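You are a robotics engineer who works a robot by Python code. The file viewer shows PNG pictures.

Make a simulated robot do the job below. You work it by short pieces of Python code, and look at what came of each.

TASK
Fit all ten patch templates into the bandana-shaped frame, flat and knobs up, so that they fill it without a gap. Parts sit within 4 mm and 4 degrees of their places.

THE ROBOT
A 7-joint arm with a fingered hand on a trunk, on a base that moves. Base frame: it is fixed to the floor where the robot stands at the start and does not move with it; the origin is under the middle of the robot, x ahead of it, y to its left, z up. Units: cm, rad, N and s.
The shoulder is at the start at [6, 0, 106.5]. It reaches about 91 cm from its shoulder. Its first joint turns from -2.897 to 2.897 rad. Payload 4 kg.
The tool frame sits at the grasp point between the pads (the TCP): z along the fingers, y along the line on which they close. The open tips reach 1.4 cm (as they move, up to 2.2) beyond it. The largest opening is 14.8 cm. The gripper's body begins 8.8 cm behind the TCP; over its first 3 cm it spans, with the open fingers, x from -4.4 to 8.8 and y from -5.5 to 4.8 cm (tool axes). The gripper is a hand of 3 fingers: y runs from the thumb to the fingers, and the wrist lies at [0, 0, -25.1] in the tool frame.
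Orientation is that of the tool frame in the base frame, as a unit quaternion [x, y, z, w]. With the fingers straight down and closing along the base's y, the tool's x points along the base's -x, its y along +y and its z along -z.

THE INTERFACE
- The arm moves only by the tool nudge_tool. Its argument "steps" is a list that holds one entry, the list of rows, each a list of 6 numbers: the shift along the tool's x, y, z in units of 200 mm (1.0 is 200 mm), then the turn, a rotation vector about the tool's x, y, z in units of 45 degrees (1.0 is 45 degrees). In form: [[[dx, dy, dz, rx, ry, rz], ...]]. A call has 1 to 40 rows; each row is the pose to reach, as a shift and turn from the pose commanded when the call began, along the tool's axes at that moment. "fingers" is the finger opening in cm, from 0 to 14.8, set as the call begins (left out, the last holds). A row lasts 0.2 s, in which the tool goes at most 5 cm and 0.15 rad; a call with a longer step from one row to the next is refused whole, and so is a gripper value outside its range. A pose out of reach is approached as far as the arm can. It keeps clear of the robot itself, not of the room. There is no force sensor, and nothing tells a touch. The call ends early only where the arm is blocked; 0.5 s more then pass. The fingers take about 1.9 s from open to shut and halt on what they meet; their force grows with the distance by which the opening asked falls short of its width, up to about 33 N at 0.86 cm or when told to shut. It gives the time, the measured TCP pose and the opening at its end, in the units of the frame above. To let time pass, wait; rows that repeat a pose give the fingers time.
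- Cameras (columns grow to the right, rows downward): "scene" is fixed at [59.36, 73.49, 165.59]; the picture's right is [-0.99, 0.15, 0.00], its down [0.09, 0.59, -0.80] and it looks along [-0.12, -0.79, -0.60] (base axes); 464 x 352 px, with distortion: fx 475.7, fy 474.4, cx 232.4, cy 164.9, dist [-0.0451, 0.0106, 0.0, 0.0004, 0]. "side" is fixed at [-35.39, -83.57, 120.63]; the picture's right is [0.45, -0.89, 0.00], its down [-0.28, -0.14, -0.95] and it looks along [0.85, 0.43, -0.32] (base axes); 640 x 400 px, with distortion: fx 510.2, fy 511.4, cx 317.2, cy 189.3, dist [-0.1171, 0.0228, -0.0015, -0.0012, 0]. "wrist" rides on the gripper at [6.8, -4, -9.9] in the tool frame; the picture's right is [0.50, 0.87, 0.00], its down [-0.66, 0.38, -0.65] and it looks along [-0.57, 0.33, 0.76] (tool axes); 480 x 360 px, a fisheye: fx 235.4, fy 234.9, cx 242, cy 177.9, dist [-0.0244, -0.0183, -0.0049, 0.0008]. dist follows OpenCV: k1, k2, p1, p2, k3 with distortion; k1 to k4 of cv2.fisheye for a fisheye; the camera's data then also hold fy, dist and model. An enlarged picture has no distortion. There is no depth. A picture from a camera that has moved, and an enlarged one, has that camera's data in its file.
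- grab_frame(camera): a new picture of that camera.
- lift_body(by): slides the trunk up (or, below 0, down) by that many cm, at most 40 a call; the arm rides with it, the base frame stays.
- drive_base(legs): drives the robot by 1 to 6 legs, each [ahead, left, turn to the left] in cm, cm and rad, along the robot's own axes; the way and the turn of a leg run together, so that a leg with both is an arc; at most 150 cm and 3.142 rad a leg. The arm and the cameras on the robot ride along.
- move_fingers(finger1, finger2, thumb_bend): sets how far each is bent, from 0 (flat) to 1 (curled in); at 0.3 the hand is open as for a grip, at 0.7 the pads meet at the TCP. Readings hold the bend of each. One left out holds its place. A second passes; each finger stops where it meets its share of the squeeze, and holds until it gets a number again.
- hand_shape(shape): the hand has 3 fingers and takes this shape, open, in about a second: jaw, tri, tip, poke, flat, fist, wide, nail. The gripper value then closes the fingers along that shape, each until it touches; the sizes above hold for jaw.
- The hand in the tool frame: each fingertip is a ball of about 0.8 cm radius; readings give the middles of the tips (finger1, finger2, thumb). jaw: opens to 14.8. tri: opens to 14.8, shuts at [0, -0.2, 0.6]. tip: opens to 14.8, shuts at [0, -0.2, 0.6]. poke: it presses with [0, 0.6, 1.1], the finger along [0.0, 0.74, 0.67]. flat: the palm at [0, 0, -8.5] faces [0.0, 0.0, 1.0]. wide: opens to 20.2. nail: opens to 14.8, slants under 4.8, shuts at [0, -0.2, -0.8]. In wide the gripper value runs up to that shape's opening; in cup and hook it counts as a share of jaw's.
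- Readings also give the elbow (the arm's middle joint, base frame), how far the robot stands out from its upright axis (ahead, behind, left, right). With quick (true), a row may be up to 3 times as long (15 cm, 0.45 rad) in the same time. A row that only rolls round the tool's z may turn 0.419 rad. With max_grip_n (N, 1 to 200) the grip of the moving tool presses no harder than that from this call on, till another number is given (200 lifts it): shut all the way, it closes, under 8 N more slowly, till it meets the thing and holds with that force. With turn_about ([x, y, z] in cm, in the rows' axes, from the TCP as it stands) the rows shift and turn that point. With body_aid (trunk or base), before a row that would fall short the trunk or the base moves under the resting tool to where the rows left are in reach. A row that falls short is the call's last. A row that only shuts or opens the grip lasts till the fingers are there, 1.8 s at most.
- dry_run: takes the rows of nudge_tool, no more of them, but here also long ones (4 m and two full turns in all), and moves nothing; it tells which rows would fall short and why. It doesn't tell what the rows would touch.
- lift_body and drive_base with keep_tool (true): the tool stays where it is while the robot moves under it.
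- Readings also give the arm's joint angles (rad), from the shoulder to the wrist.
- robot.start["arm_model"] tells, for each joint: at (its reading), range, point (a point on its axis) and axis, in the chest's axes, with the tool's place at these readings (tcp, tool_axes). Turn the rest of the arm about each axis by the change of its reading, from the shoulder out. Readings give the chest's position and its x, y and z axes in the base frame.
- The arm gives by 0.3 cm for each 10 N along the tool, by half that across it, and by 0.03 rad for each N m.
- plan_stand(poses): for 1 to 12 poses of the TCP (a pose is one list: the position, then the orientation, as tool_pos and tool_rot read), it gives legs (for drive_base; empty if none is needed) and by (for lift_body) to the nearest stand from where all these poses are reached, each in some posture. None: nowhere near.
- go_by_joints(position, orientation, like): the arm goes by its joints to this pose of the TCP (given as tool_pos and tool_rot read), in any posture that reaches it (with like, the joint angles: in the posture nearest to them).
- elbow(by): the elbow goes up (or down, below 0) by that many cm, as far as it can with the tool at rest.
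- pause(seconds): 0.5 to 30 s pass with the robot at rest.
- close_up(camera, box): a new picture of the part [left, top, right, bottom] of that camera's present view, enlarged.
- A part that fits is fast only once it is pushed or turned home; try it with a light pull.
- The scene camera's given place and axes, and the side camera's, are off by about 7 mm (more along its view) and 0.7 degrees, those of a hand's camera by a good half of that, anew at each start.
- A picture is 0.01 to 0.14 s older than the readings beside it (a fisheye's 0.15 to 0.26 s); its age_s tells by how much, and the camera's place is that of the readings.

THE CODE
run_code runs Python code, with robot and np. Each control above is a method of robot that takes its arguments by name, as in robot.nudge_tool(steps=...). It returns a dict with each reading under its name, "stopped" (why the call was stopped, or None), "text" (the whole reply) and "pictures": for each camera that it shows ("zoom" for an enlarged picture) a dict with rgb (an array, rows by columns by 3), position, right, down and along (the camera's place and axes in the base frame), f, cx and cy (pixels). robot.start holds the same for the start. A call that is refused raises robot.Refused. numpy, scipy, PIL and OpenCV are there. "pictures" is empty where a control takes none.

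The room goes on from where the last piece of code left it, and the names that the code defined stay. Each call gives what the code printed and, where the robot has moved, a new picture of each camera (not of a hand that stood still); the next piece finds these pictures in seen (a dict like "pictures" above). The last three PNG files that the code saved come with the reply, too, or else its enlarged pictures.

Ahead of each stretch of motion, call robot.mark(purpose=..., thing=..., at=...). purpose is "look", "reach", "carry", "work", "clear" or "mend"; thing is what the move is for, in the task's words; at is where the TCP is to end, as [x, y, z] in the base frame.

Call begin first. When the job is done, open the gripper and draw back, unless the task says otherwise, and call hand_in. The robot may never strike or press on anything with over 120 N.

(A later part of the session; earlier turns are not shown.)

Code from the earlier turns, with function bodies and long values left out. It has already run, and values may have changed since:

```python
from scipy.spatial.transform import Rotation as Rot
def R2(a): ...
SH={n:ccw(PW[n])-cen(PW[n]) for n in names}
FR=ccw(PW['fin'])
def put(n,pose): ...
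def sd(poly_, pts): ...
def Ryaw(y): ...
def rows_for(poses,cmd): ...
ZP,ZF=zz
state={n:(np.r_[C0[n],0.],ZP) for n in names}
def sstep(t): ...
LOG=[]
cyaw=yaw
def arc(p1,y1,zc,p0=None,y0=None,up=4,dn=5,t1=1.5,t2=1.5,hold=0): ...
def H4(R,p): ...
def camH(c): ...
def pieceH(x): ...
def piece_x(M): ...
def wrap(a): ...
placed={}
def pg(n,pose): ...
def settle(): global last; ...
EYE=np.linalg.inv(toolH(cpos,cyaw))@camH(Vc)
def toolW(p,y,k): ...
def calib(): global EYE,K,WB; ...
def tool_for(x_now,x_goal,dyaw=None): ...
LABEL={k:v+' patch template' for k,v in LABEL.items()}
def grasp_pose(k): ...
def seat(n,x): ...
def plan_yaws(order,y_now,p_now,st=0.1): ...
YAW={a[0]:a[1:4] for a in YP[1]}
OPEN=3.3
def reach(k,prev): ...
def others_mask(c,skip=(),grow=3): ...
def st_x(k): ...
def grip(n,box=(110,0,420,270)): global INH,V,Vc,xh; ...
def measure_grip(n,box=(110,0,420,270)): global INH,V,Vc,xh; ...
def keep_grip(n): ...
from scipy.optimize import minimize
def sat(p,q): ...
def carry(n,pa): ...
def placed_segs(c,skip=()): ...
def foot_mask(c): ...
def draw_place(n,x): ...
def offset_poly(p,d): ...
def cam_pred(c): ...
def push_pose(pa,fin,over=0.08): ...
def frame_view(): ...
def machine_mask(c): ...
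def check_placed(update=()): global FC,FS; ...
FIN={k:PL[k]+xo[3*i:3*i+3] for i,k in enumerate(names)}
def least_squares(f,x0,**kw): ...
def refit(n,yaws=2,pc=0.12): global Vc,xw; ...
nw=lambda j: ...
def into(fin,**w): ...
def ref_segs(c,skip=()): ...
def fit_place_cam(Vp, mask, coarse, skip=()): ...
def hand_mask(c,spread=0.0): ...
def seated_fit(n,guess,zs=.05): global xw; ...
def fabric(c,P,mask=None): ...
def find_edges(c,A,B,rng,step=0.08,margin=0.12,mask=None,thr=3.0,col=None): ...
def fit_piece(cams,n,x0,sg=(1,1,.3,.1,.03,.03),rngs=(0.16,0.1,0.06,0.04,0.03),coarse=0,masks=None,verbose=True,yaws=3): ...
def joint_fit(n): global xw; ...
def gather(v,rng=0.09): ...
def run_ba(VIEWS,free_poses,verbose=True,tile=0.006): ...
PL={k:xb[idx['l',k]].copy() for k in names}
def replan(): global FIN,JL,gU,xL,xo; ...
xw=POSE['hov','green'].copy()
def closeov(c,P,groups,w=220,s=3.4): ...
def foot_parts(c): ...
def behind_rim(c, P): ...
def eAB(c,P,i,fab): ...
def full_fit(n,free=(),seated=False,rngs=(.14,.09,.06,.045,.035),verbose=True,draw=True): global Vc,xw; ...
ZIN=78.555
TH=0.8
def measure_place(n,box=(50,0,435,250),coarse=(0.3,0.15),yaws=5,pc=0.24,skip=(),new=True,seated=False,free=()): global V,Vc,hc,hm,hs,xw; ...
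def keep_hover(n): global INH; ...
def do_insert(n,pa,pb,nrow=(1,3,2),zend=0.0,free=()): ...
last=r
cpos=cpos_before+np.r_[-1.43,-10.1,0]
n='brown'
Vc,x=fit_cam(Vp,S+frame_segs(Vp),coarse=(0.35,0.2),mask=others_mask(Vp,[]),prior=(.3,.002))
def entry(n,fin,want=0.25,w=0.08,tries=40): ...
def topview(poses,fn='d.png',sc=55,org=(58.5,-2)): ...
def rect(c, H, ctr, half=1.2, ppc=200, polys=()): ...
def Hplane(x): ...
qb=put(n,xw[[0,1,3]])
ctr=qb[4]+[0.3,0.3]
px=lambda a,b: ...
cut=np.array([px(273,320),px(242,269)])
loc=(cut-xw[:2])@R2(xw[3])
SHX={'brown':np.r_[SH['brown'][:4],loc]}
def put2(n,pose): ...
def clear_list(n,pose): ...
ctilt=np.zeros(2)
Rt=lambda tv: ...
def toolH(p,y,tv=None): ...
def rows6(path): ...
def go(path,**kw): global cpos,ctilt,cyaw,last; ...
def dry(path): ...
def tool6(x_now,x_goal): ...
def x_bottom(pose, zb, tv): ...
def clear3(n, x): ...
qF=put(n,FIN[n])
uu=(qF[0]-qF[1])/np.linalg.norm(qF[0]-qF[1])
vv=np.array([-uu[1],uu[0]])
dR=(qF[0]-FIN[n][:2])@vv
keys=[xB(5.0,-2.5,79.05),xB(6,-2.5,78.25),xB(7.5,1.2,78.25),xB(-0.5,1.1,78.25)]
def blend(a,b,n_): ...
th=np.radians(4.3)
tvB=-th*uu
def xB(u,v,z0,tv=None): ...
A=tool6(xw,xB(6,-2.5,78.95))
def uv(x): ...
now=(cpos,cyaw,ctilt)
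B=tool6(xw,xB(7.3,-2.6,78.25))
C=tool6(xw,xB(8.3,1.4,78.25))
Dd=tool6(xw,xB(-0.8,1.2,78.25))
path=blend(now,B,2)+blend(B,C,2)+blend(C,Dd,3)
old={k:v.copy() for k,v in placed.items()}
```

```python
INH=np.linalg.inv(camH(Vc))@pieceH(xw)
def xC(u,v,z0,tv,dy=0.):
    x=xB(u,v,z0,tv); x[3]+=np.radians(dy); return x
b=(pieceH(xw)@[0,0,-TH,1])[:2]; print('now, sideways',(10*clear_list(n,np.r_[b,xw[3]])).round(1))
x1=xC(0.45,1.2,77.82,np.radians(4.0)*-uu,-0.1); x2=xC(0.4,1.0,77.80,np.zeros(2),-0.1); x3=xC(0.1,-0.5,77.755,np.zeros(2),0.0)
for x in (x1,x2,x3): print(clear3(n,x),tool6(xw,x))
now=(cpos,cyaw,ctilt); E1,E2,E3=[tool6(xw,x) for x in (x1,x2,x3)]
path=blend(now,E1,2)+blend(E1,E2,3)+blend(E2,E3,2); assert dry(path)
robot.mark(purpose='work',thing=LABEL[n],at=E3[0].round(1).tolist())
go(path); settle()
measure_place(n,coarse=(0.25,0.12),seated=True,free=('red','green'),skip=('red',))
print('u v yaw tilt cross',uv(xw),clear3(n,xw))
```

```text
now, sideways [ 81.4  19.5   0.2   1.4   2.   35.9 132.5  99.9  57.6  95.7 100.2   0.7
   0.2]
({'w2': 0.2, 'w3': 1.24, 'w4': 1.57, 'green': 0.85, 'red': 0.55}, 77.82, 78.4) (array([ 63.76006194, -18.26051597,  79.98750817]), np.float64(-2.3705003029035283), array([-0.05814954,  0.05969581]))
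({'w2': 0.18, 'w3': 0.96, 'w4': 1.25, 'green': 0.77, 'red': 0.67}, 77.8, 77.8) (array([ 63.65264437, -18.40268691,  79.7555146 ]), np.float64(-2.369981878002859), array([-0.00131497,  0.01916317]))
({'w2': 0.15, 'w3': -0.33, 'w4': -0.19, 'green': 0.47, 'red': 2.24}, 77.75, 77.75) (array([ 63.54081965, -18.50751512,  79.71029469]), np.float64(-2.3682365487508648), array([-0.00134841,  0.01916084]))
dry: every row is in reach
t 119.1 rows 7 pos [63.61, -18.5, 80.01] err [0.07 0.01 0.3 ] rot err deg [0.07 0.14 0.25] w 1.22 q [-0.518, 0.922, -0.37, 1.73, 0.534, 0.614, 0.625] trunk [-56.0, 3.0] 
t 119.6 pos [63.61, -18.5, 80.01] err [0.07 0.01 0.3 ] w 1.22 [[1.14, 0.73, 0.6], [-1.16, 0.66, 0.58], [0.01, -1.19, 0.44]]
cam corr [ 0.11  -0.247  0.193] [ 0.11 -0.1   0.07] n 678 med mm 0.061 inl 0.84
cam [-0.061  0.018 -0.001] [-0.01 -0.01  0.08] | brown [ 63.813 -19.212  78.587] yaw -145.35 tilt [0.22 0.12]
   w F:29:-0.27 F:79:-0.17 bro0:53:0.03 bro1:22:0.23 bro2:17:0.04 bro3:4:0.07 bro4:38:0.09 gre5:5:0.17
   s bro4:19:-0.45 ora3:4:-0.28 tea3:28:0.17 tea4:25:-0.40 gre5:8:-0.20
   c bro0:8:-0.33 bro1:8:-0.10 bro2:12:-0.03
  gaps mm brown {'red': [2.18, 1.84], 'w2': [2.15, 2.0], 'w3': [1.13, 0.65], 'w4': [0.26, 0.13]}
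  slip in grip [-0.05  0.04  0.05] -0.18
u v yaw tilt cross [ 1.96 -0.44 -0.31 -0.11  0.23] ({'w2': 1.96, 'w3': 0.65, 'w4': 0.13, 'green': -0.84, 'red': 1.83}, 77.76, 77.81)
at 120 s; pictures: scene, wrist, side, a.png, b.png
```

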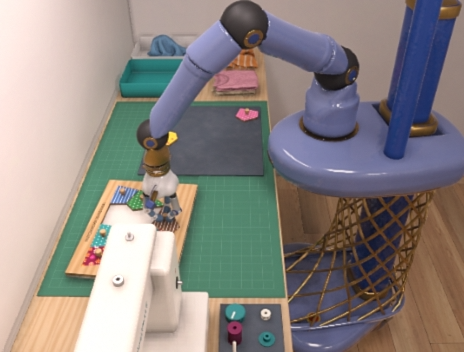

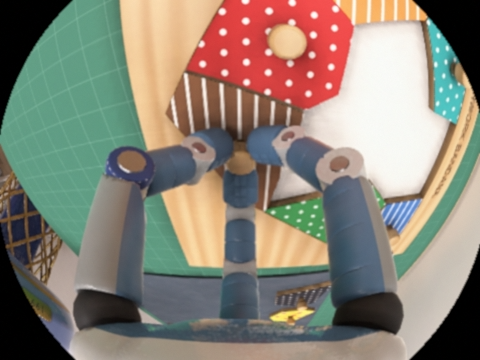

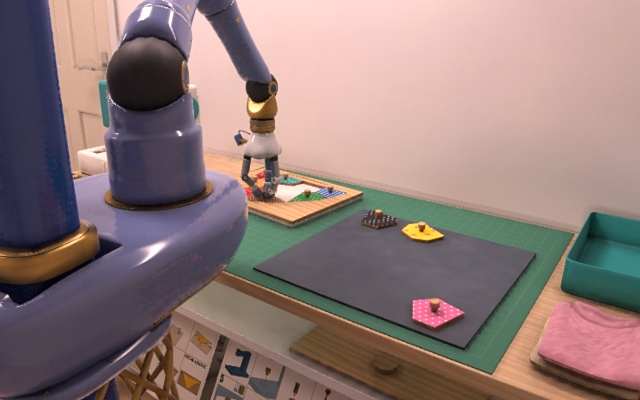

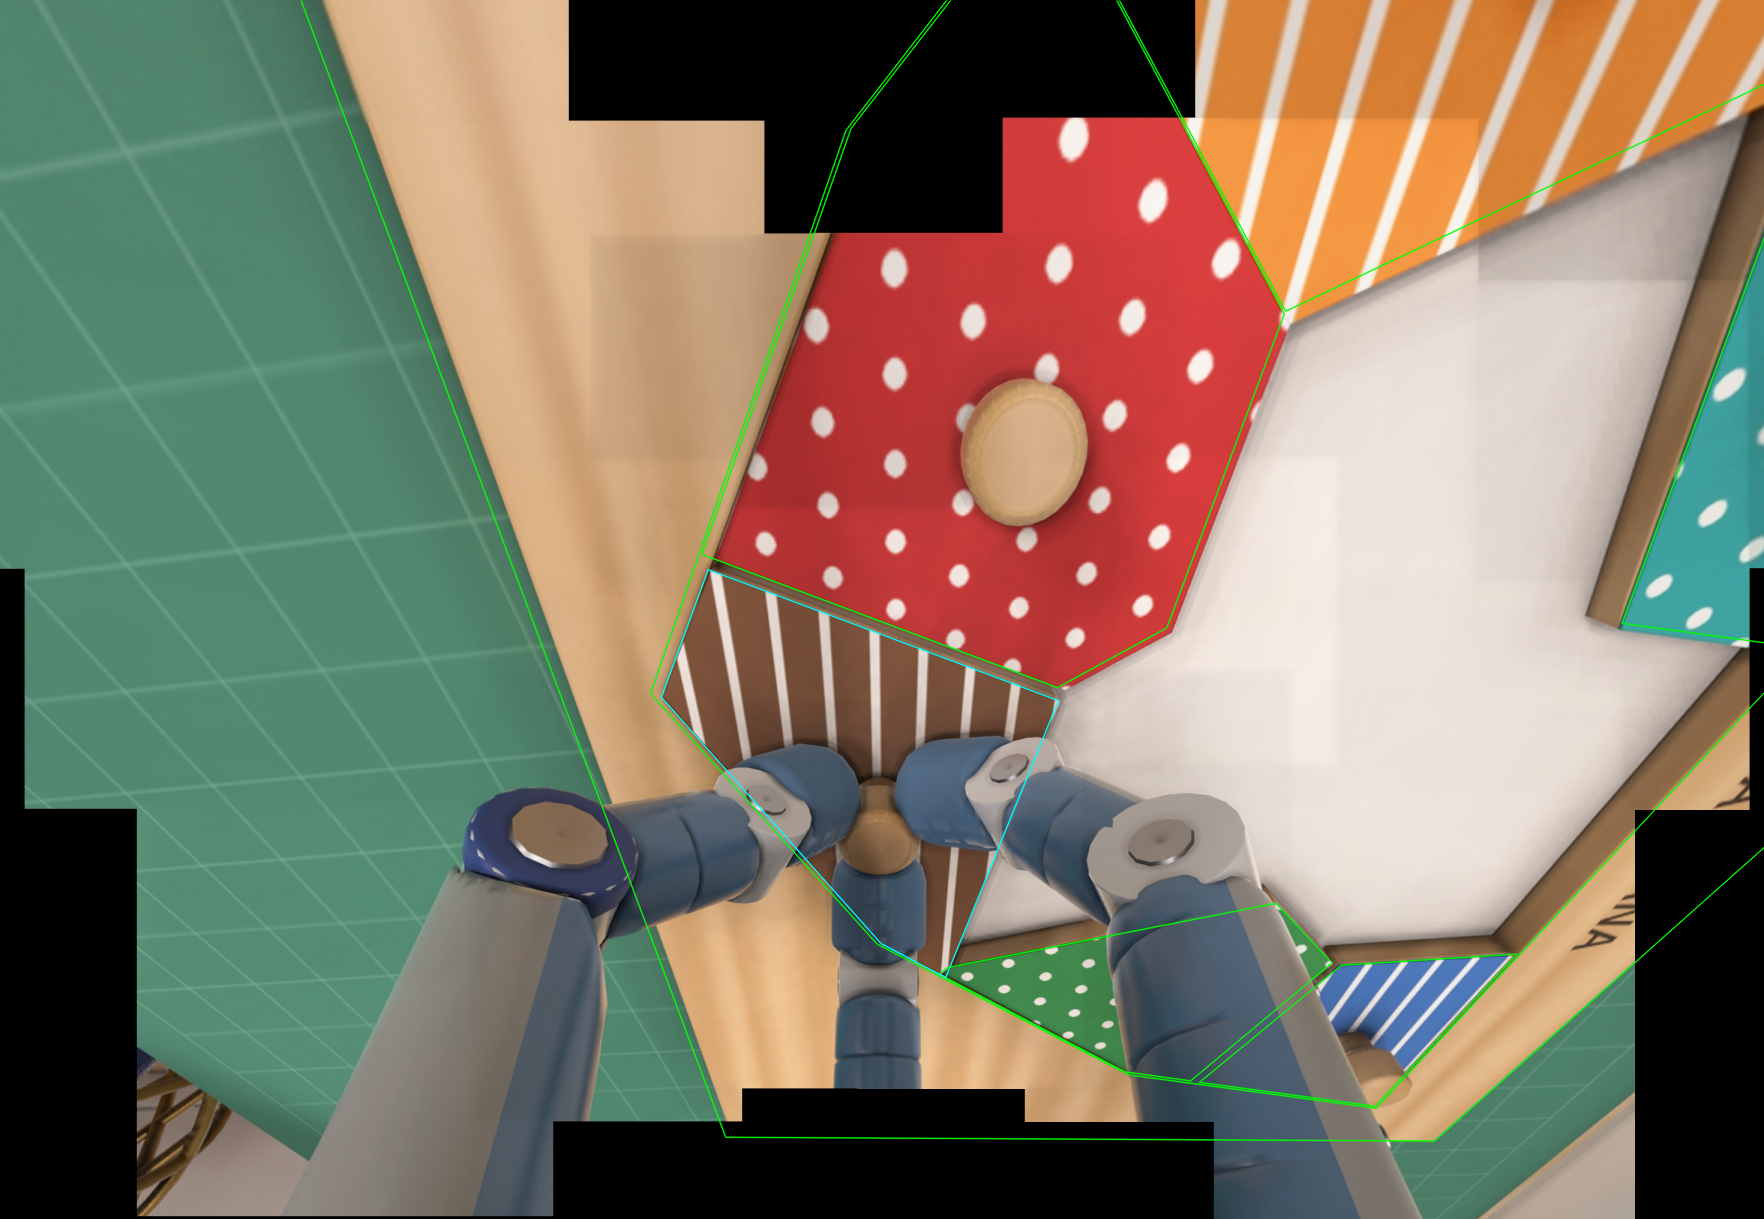

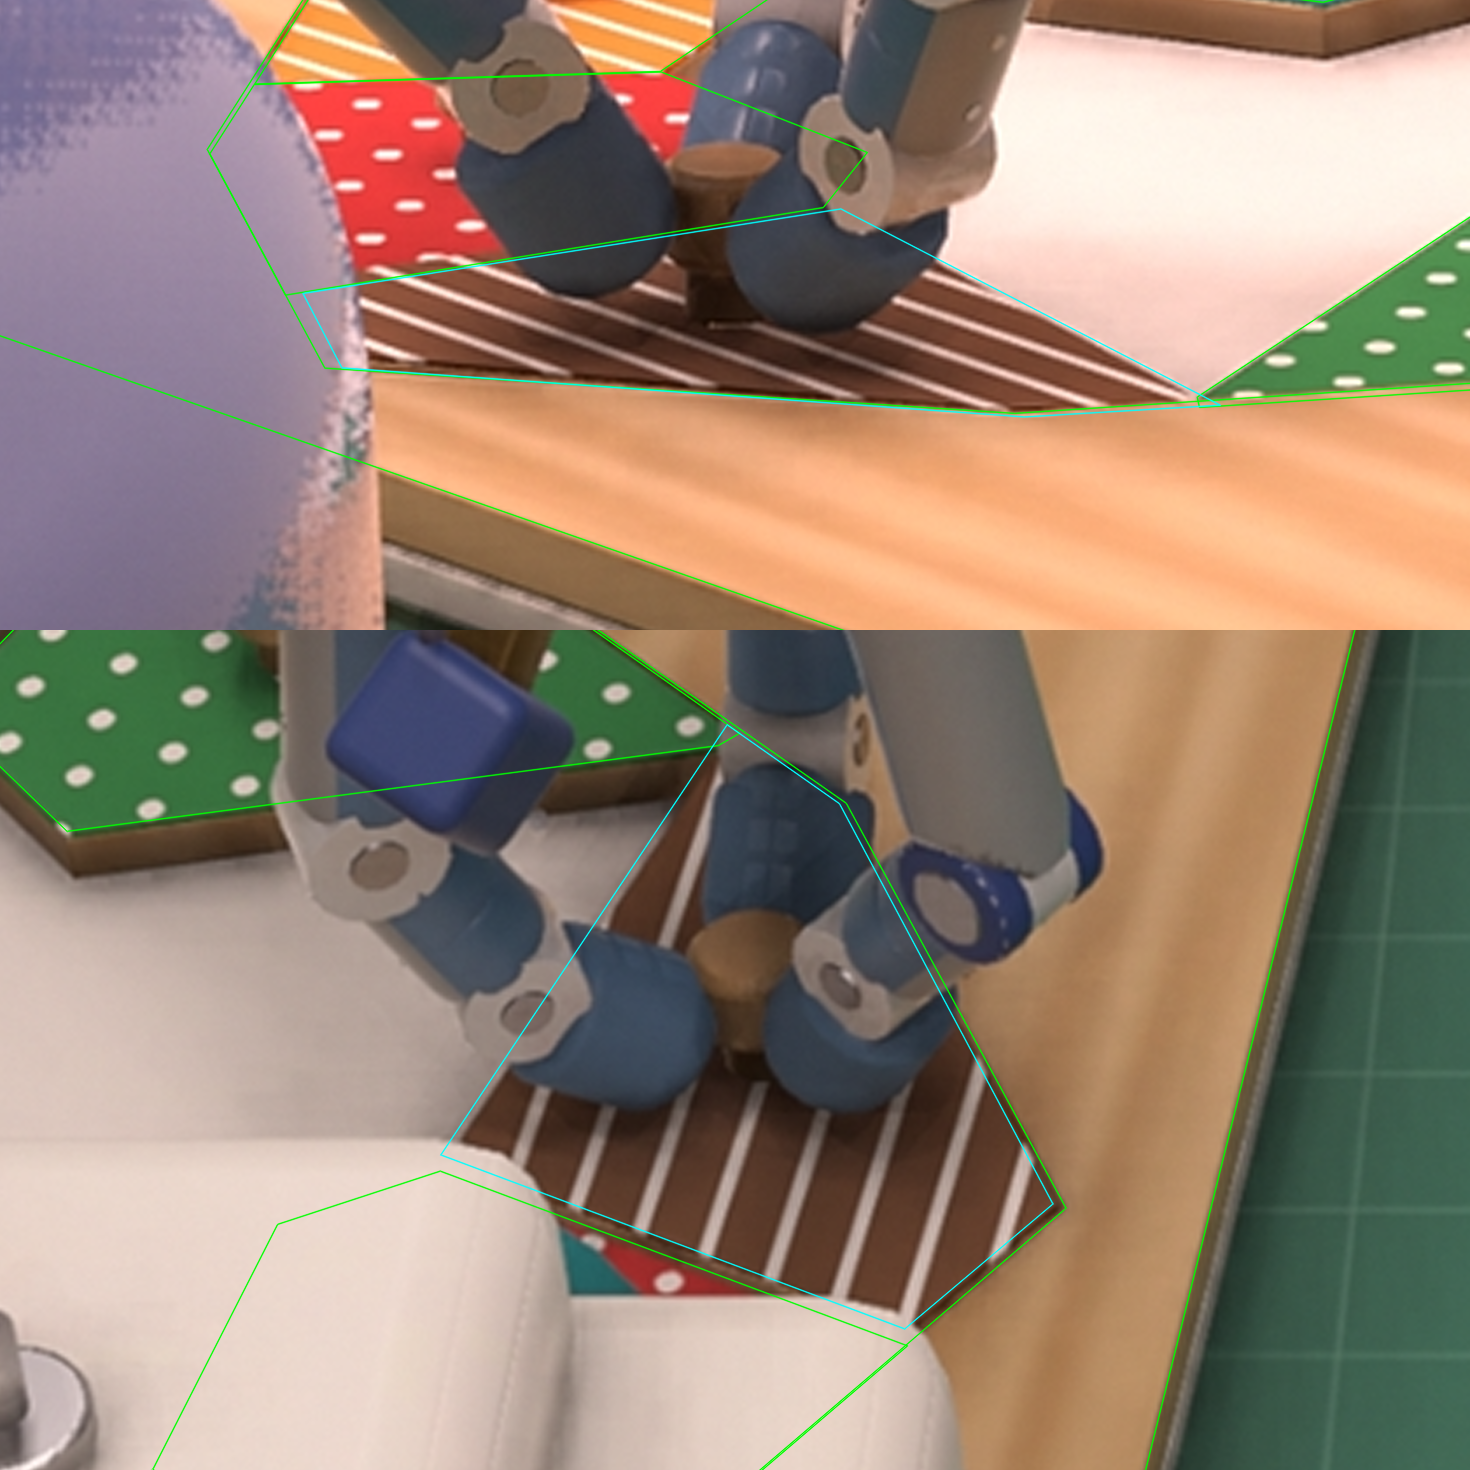

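```python
def cam_pred(c):
    # from the measured tool pose, which holds the arm's lag
    Rm=Rot.from_quat(last['tool_rot']).as_matrix(); z=piece_x(H4(Rm@Ryaw(0).T,np.zeros(3)))
    p=0.25*cpos+0.75*np.array(last['tool_pos']); y=cyaw+0.6*wrap(z[3]-cyaw); tv=ctilt+0.6*(z[4:]-ctilt)
    M=toolH(p,y,tv)@EYE; o=dict(c); o['position']=M[:3,3]; o['right'],o['down'],o['along']=M[:3,:3].T; return o
measure_place(n,coarse=(0.3,0.15),seated=True,free=('red',),new=False)
print('u v yaw tilt cross',uv(xw),clear3(n,xw))
```

```text
cam corr [-0.111 -0.044  0.1  ] [ 0.03 -0.06  0.15] n 1305 med mm 0.041 inl 0.88
cam [-0.021 -0.04   0.013] [ 0.11 -0.04  0.09] | brown [ 63.692 -19.109  78.612] yaw -145.06 tilt [-0.01  0.02]
   w F:59:0.30 bro0:53:0.03 bro1:21:0.04 bro3:5:0.04 bro4:37:0.08
   s bro4:31:-0.05 ora3:4:-0.27 tea3:28:0.17 tea4:26:-0.41 gre1:59:-0.15
   c bro0:8:-0.33
  gaps mm brown {'red': [2.07, 1.98], 'w2': [0.44, 0.42], 'w3': [0.05, -0.01], 'w4': [0.08, 0.07]}
  slip in grip [ 0.   -0.04 -0.07] -0.03
u v yaw tilt cross [ 0.41 -0.32 -0.02  0.02  0.01] ({'w2': 0.42, 'w3': -0.02, 'w4': 0.05, 'green': 0.42, 'red': 1.99}, 77.81, 77.81)
at 120 s; pictures: a.png, b.png
```

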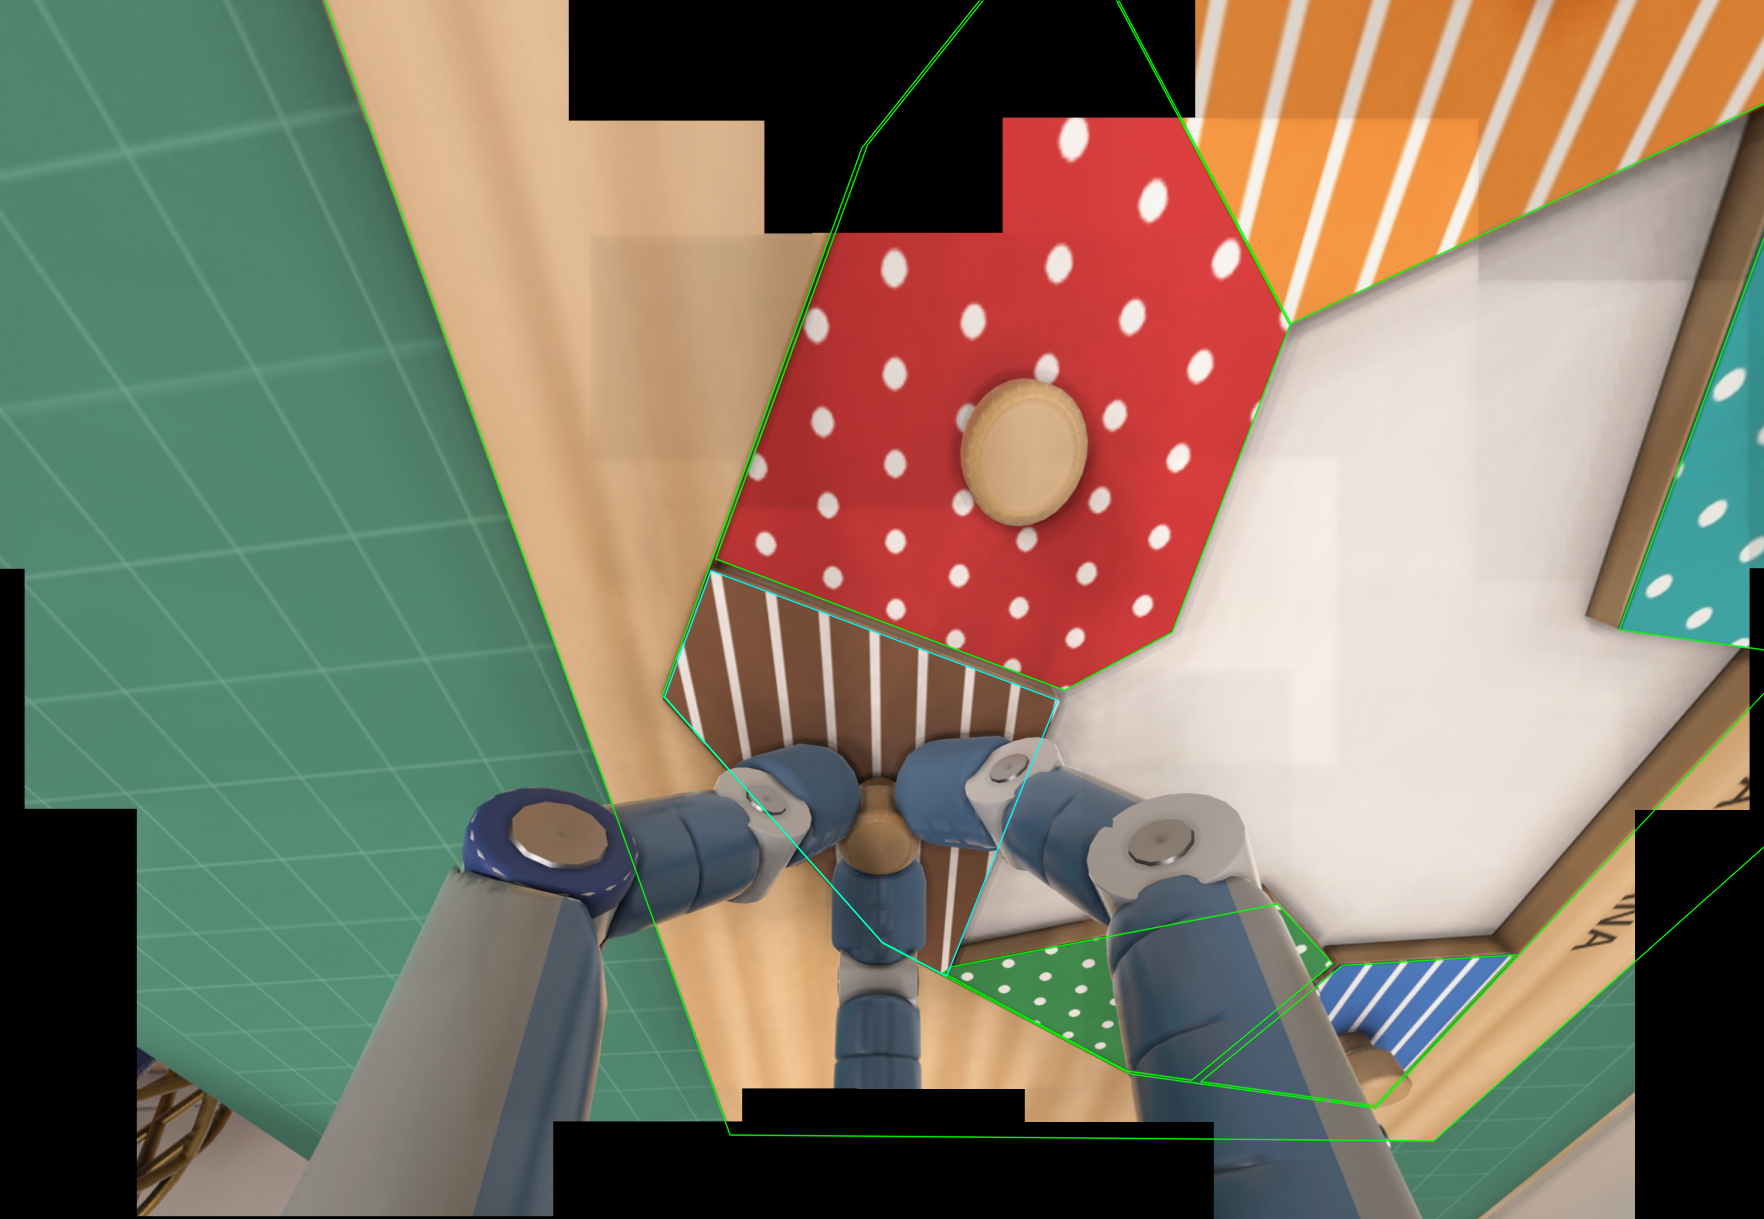

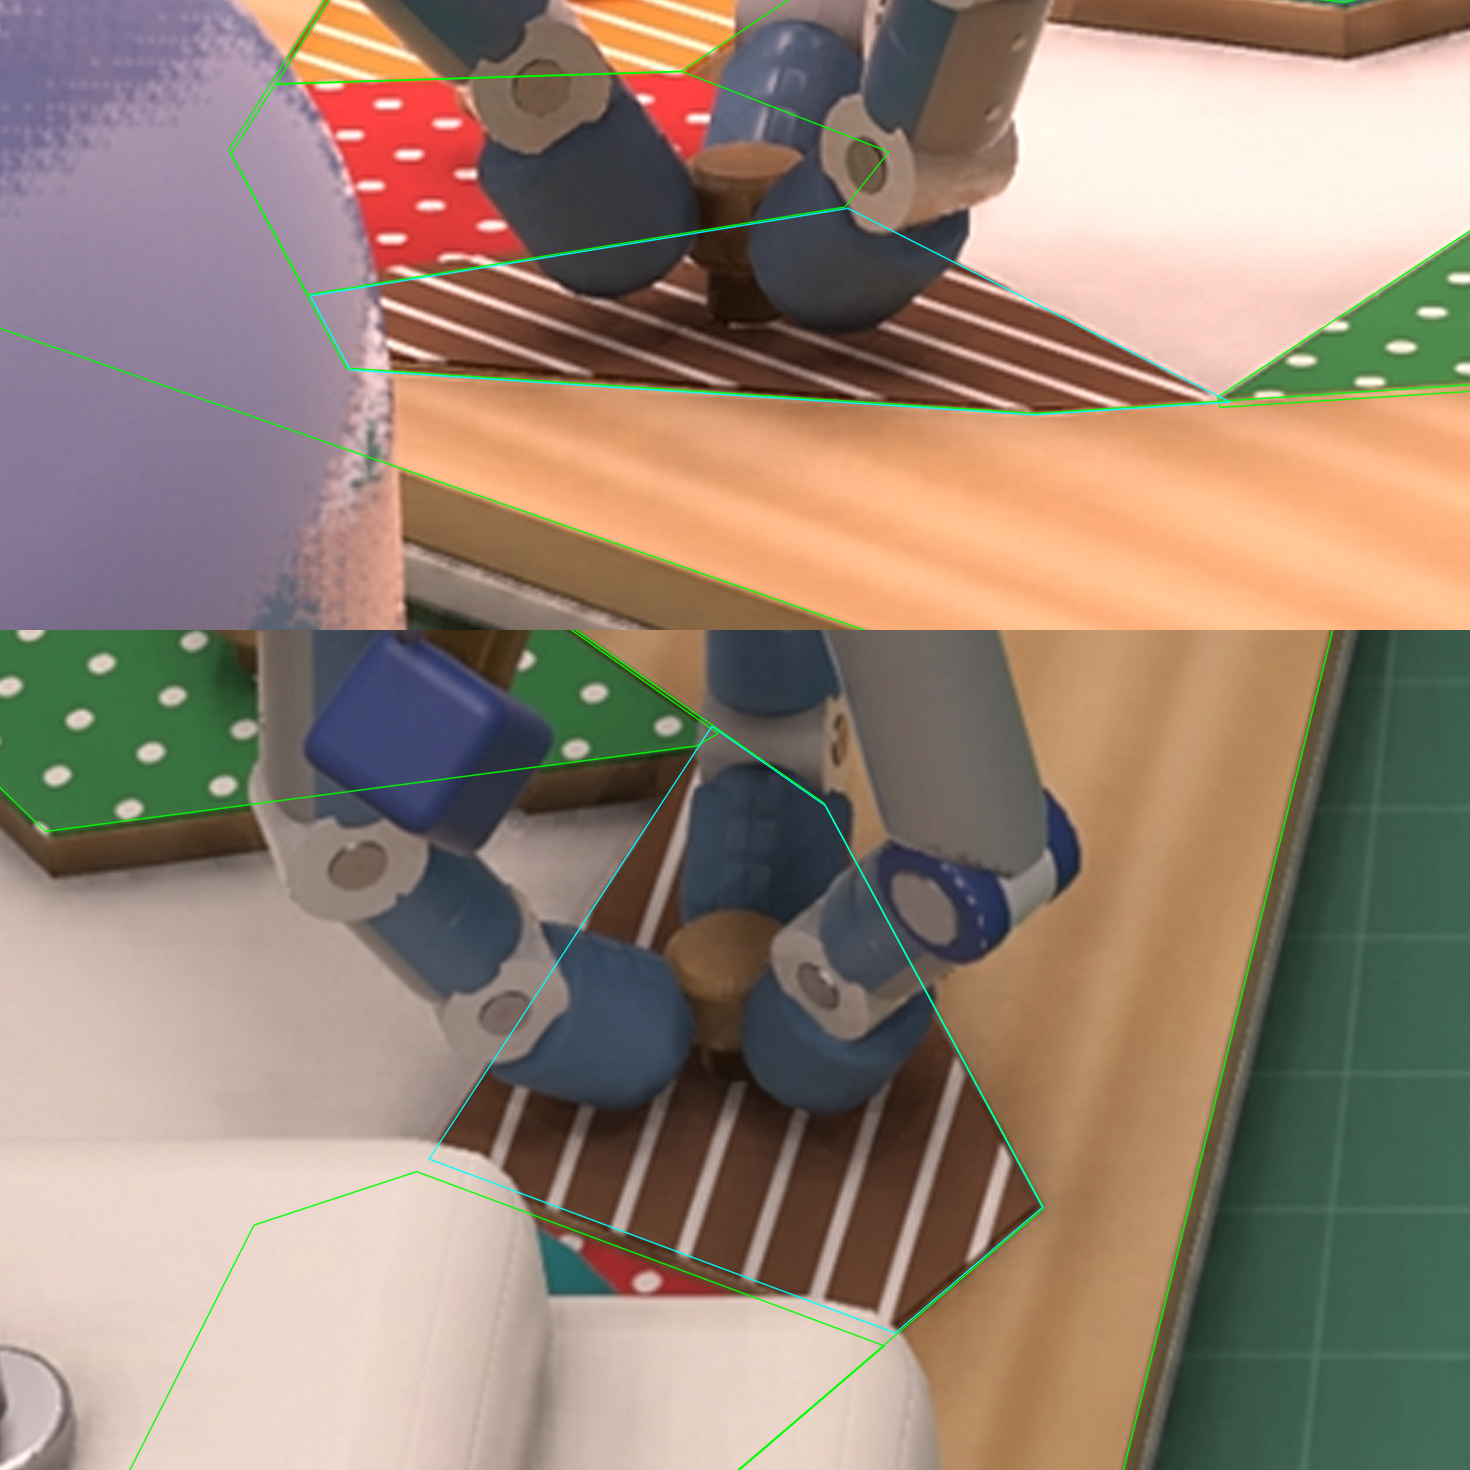

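```python
seat(n,xw)
for k in placed: print('  ',k,'now',(10*(placed[k]-PL[k])[:2]).round(1),np.degrees(wrap(placed[k][2]-PL[k][2])).round(2))
def snug(k,dirs):
    # slide k along dirs as far as it goes
    s_=minimize(lambda x:-x[:2]@dirs+2*x[2]**2,np.zeros(3),method='SLSQP',constraints={'type':'ineq','fun':lambda x:clear_list(k,PL[k]+x*[1,1,.25])})
    return PL[k]+s_.x*[1,1,.25]
sv={k:v.copy() for k,v in placed.items()}
fb=snug('black',np.array([-1,-0.3])); print('black',10*(fb-PL['black'])[:2],np.degrees(fb-PL['black'])[2]); pg('black',fb); e=entry('black',fb); placed['black']=fb
fy=snug('yellow',np.array([0.3,-1])); print('yellow',10*(fy-PL['yellow'])[:2],np.degrees(fy-PL['yellow'])[2]); pg('yellow',fy); e=entry('yellow',fy,w=0.02); pg('yellow',e); placed['yellow']=fy
e=entry('pink',PL['pink'],w=0.01); pg('pink',e)
del placed['yellow']
e=entry('pink',PL['pink'],w=0.01); pg('pink',e); 
fp=snug('pink',np.array([0.0,1.0])); print('pink',10*(fp-PL['pink'])[:2]); pg('pink',fp); placed['pink']=fp; e=entry('yellow',PL['yellow'],w=0.01); pg('yellow',e)
del placed['pink'],placed['black']
print(list(placed))
```

```text
maroon now [0.5 0.5] -0.06
   orange now [-0.2  0.7] 0.05
   teal now [0.8 1.1] -0.03
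   blue now [ 0.8 -1.3] -0.04
   green now [-1.5  0.1] -0.25
   red now [0.1 0.9] 0.06
   brown now [-0.9 -0.2] -0.02
black [-1.44891112 -0.1795679 ] -0.0010667034315147601
  gaps mm black {'red': [1.09, 1.07], 'brown': [0.0, 0.03], 'green': [-0.0, 0.36]}
entry offset mm [8.1 1.8] turn -0.25 clearance mm 1.74
yellow [ 0.48018774 -1.80897547] 0.0010052153057961589
  gaps mm yellow {'black': [2.82, 2.82], 'green': [1.15, 1.3], 'blue': [-0.0, 0.03], 'w6': [0.0, 0.0], 'teal': [3.28, 3.31]}
entry offset mm [-0.9  1.9] turn 0.0 clearance mm 1.39
  gaps mm yellow {'black': [1.39, 1.39], 'green': [1.39, 1.53], 'blue': [1.77, 1.8], 'w6': [1.39, 1.39], 'teal': [1.85, 1.87]}
entry offset mm [ 0.3 -0.7] turn -0.03 clearance mm 1.19
  gaps mm pink {'black': [1.21, 1.19], 'yellow': [1.64, 1.62], 'teal': [1.19, 1.19], 'orange': [2.05, 1.97], 'red': [1.25, 1.19]}
entry offset mm [ 0.3 -0.7] turn -0.03 clearance mm 1.19
  gaps mm pink {'black': [1.21, 1.19], 'teal': [1.19, 1.19], 'orange': [2.05, 1.97], 'red': [1.25, 1.19]}
pink [1.21809298 1.42726372]
  gaps mm pink {'black': [3.42, 3.49], 'teal': [0.0, 0.1], 'orange': [0.0, 0.0], 'red': [1.37, 1.37]}
entry offset mm [-0.4 -0. ] turn 0.0 clearance mm 1.33
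  gaps mm yellow {'pink': [1.36, 1.33], 'black': [1.45, 1.45], 'green': [1.33, 1.47], 'blue': [1.63, 1.65], 'w6': [1.33, 1.33], 'teal': [1.98, 2.0]}
['maroon', 'orange', 'teal', 'blue', 'green', 'red', 'brown']
at 120 s; pictures: none, as the robot has not moved
```

```python
import itertools
def best_clear(k,cap=0.3):
    best=None; rng=np.random.default_rng(1)
    for t in range(8):
        x0=np.r_[rng.uniform(-1,1,2)*(0.5 if t else 0),0,-0.2]
        s_=minimize(lambda x:-x[3]+0.01*(x[0]**2+x[1]**2)+0.3*x[2]**2,x0,method='SLSQP',bounds=[(-1.5,1.5),(-1.5,1.5),(-.1,.1),(-1,cap)],constraints={'type':'ineq','fun':lambda x:clear_list(k,PL[k]+x[:3]*[1,1,.25])-x[3]})
        if (clear_list(k,PL[k]+s_.x[:3]*[1,1,.25])-s_.x[3]).min()>-1e-3 and (best is None or s_.fun<best.fun): best=s_
    return best.x
def snugk(k,d):
    s_=minimize(lambda x:-x[:2]@d+2*x[2]**2,np.zeros(3),method='SLSQP',bounds=[(-.25,.25),(-.25,.25),(-.02,.02)],constraints={'type':'ineq','fun':lambda x:clear_list(k,PL[k]+x*[1,1,.25])})
    return PL[k]+s_.x*[1,1,.25]
DIR={'black':np.array([-1,-0.3]),'yellow':np.array([0.4,-1]),'pink':np.array([0.4,1.0])}
for od in itertools.permutations(['black','yellow','pink']):
    out=[]
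    for k in od:
        x=best_clear(k); f=snugk(k,DIR[k]); out.append((k,round(10*x[3],2),(10*x[:2]).round(1).tolist())); placed[k]=f
    for k in od: del placed[k]
    print(out)
```

```text
[('black', np.float64(2.87), [15.0, 3.0]), ('yellow', np.float64(1.39), [-0.5, 0.1]), ('pink', np.float64(1.19), [0.3, -0.7])]
[('black', np.float64(2.87), [15.0, 3.0]), ('pink', np.float64(1.19), [0.3, -0.7]), ('yellow', np.float64(1.33), [-0.4, -0.0])]
[('yellow', np.float64(1.54), [-0.5, 0.5]), ('black', np.float64(0.93), [0.6, 0.6]), ('pink', np.float64(1.19), [0.3, -0.7])]
[('yellow', np.float64(1.54), [-0.5, 0.5]), ('pink', np.float64(1.28), [0.2, -1.1]), ('black', np.float64(0.93), [0.6, 0.6])]
[('pink', np.float64(3.0), [-0.8, -8.7]), ('black', np.float64(1.0), [1.1, 0.7]), ('yellow', np.float64(1.33), [-0.4, -0.0])]
[('pink', np.float64(3.0), [-0.8, -8.7]), ('yellow', np.float64(1.33), [-0.4, -0.0]), ('black', np.float64(0.93), [0.6, 0.6])]
at 120 s; pictures: none, as the robot has not moved
```

```python
YAW['black']=(-3.0,3.06,0.06); YAW['yellow']=(-0.55,0.46,-0.09); YAW['pink']=(-0.7,2.16,1.46)
def reach(k,prev,dz=0.0):
    p1,y1=grasp_pose(k); p1=p1+[0,0,dz]; path=arc(p1,y1,max(cpos[2],p1[2])+4.6,hold=1,t1=2.0,t2=2.5)
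    path=[(p,y,ctilt*(1-sstep((i-3)/5))) for i,(p,y) in enumerate(path)]
    assert dry(path)
    robot.mark(purpose='clear',thing=LABEL[prev],at=cpos.round(1).tolist())
    go(path[:1],fingers=OPEN)
    robot.mark(purpose='reach',thing=LABEL[k],at=p1.round(1).tolist())
    return go(path[1:])
print([sstep(s) for s in (-1,0,.5,1,2)])
prev=n; n='black'; r=reach(n,prev); print(ctilt)
```

```text
[np.int64(0), np.int64(0), np.float64(0.5), np.int64(1), np.int64(1)]
dry: every row is in reach
t 120.8 rows 1 pos [63.38, -18.34, 79.97] err [-0.16  0.17  0.26] rot err deg [0.13 0.28 0.21] w 3.37 q [-0.518, 0.923, -0.368, 1.73, 0.536, 0.616, 0.625] trunk [-56.0, 3.0] 
t 123.9 rows 14 pos [64.95, -47.49, 79.77] err [-0.05  0.19  0.06] rot err deg [ 0.24 -0.1   0.03] w 3.49 q [0.012, 1.009, -0.497, 1.606, 0.679, 0.707, 0.588] trunk [-56.0, 3.0] 
[-0.  0.]
at 124 s; pictures: scene, wrist, side
```

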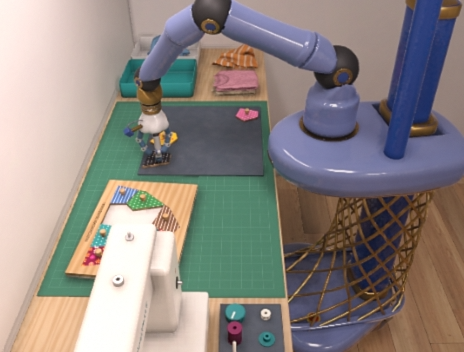

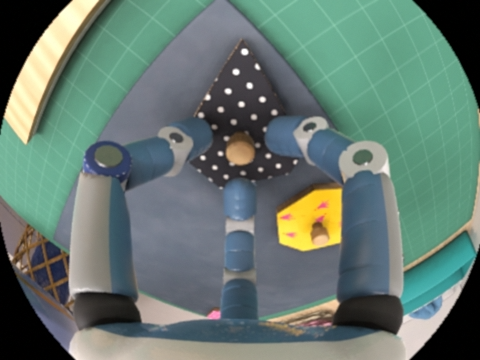

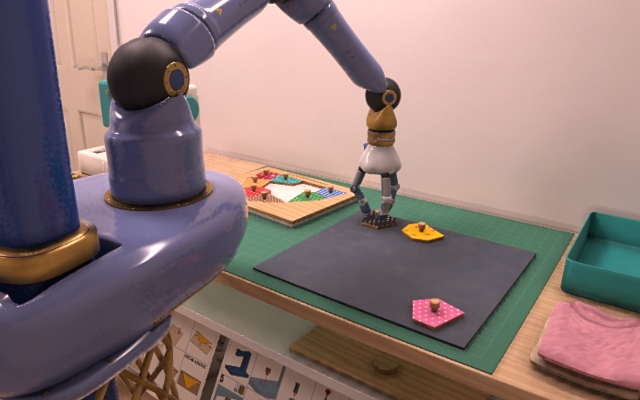

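```python
ctilt=np.zeros(2)
grip(n,box=(60,0,420,290))
```

```text
t 125.4 rows 1 pos [64.96, -47.48, 79.79] err [-0.04  0.2   0.08] rot err deg [ 0.24 -0.1   0.03] w 1.38 q [0.012, 1.007, -0.496, 1.607, 0.679, 0.705, 0.588] trunk [-56.0, 3.0] 
[[1.08, 0.58, 0.53], [-1.2, 0.71, 0.52], [0.06, -1.42, 0.48]]
cam corr [-0.114 -0.044  0.059] [ 0.01  0.02 -0.03] n 145 med mm 0.016 inl 1.0
black xyz [ 64.944 -48.104  78.152] yaw -0.15 tilt [0.   0.07] e0:9:0.11 e3:57:0.03 e4:64:0.00
moved by [-0.21  0.04] grip in tool [-0.08  0.09  1.99  1.  ]
at 125 s; pictures: scene, wrist, side, a.png
```

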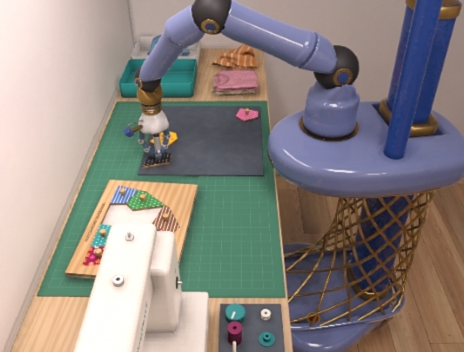

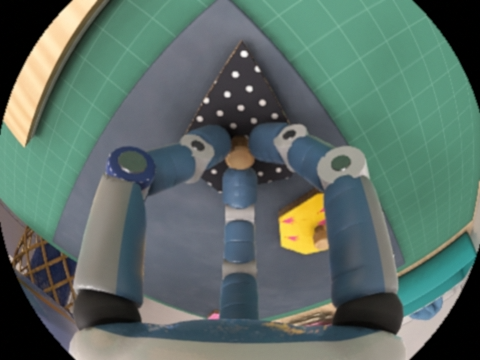

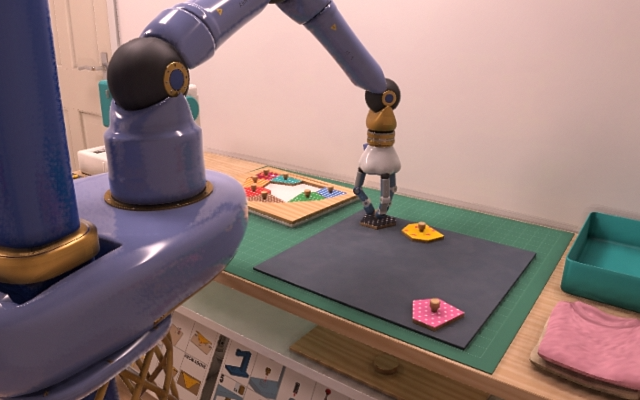

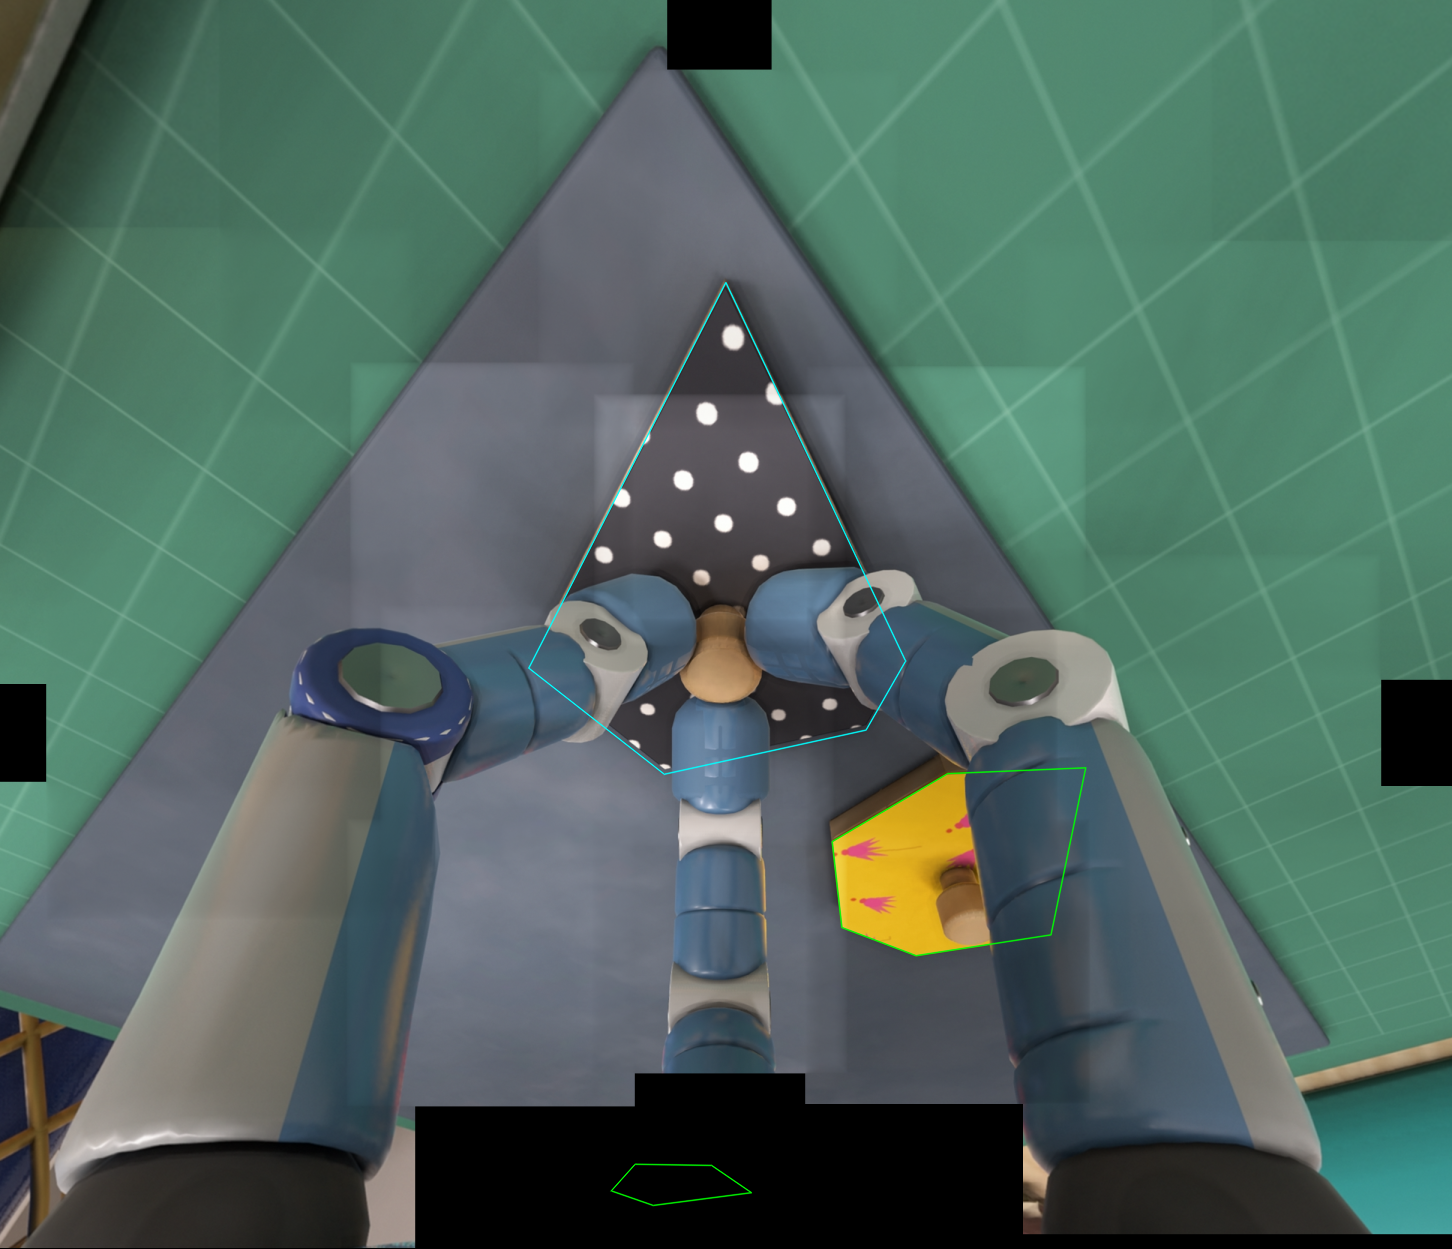

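```python
FIN['black']=fb; FIN['yellow']=fy
pa=entry(n,FIN[n],want=0.25,w=0.02); pg(n,pa); carry(n,pa)
measure_place(n)
print(clear3(n,xw))
```

```text
entry offset mm [13.7  2.7] turn -0.25 clearance mm 2.5
  gaps mm black {'red': [2.61, 2.5], 'brown': [11.15, 10.83], 'green': [2.5, 2.5]}
clearance (np.float64(2.0), 'green')
dry: every row is in reach
t 132.6 rows 34 pos [70.09, -21.0, 81.6] err [-0.13  0.06  0.15] rot err deg [ 0.12 -0.11  0.06] w 1.34 q [-0.077, 0.958, 0.134, 1.485, -0.168, 0.709, -1.354] trunk [-56.0, 3.0] 
t 133.1 pos [70.07, -21.0, 81.61] err [-0.15  0.06  0.16] w 1.34 [[1.08, 0.58, 0.53], [-1.22, 0.61, 0.43], [0.06, -1.42, 0.48]]
cam corr [-0.002  0.04   0.064] [0.05 0.04 0.26] n 2782 med mm 0.073 inl 0.86
cam [-0.013 -0.015 -0.008] [ 0.02 -0.03  0.01] | black [ 70.307 -21.438  79.938] yaw 175.14 tilt [0.27 0.47]
   w F:74:0.15 bla0:12:0.00 bla1:16:-0.05 bla3:48:-0.12 bla4:35:-0.18 mar0:17:-0.22 mar3:35:-0.25
   s bla0:12:0.08 bla2:13:0.01 bla3:55:0.00 bla4:69:-0.02 mar3:13:0.17 ora0:5:0.73 ora1:33:0.41 ora2:11:-0.26 blu1:19:-0.17 gre1:59:-0.17 red0:18:-0.39 red5:25:-0.37
   c bla0:8:-0.11 bla1:21:-0.59 bla3:56:-0.00 bla4:11:-0.09 tea4:14:-0.40 blu1:10:-0.17 gre3:28:0.25 bro3:15:0.38
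    orange moved mm [-0.11  0.23] -0.05
  gaps mm black {'red': [0.63, 0.47], 'brown': [8.18, 7.65], 'green': [4.28, 3.66]}
  slip in grip [ 0.   -0.12 -0.01] -0.51
({'green': 5.5, 'red': 6.02, 'brown': 7.55}, 79.1, 79.17)
at 133 s; pictures: scene, wrist, side, a.png, b.png
```

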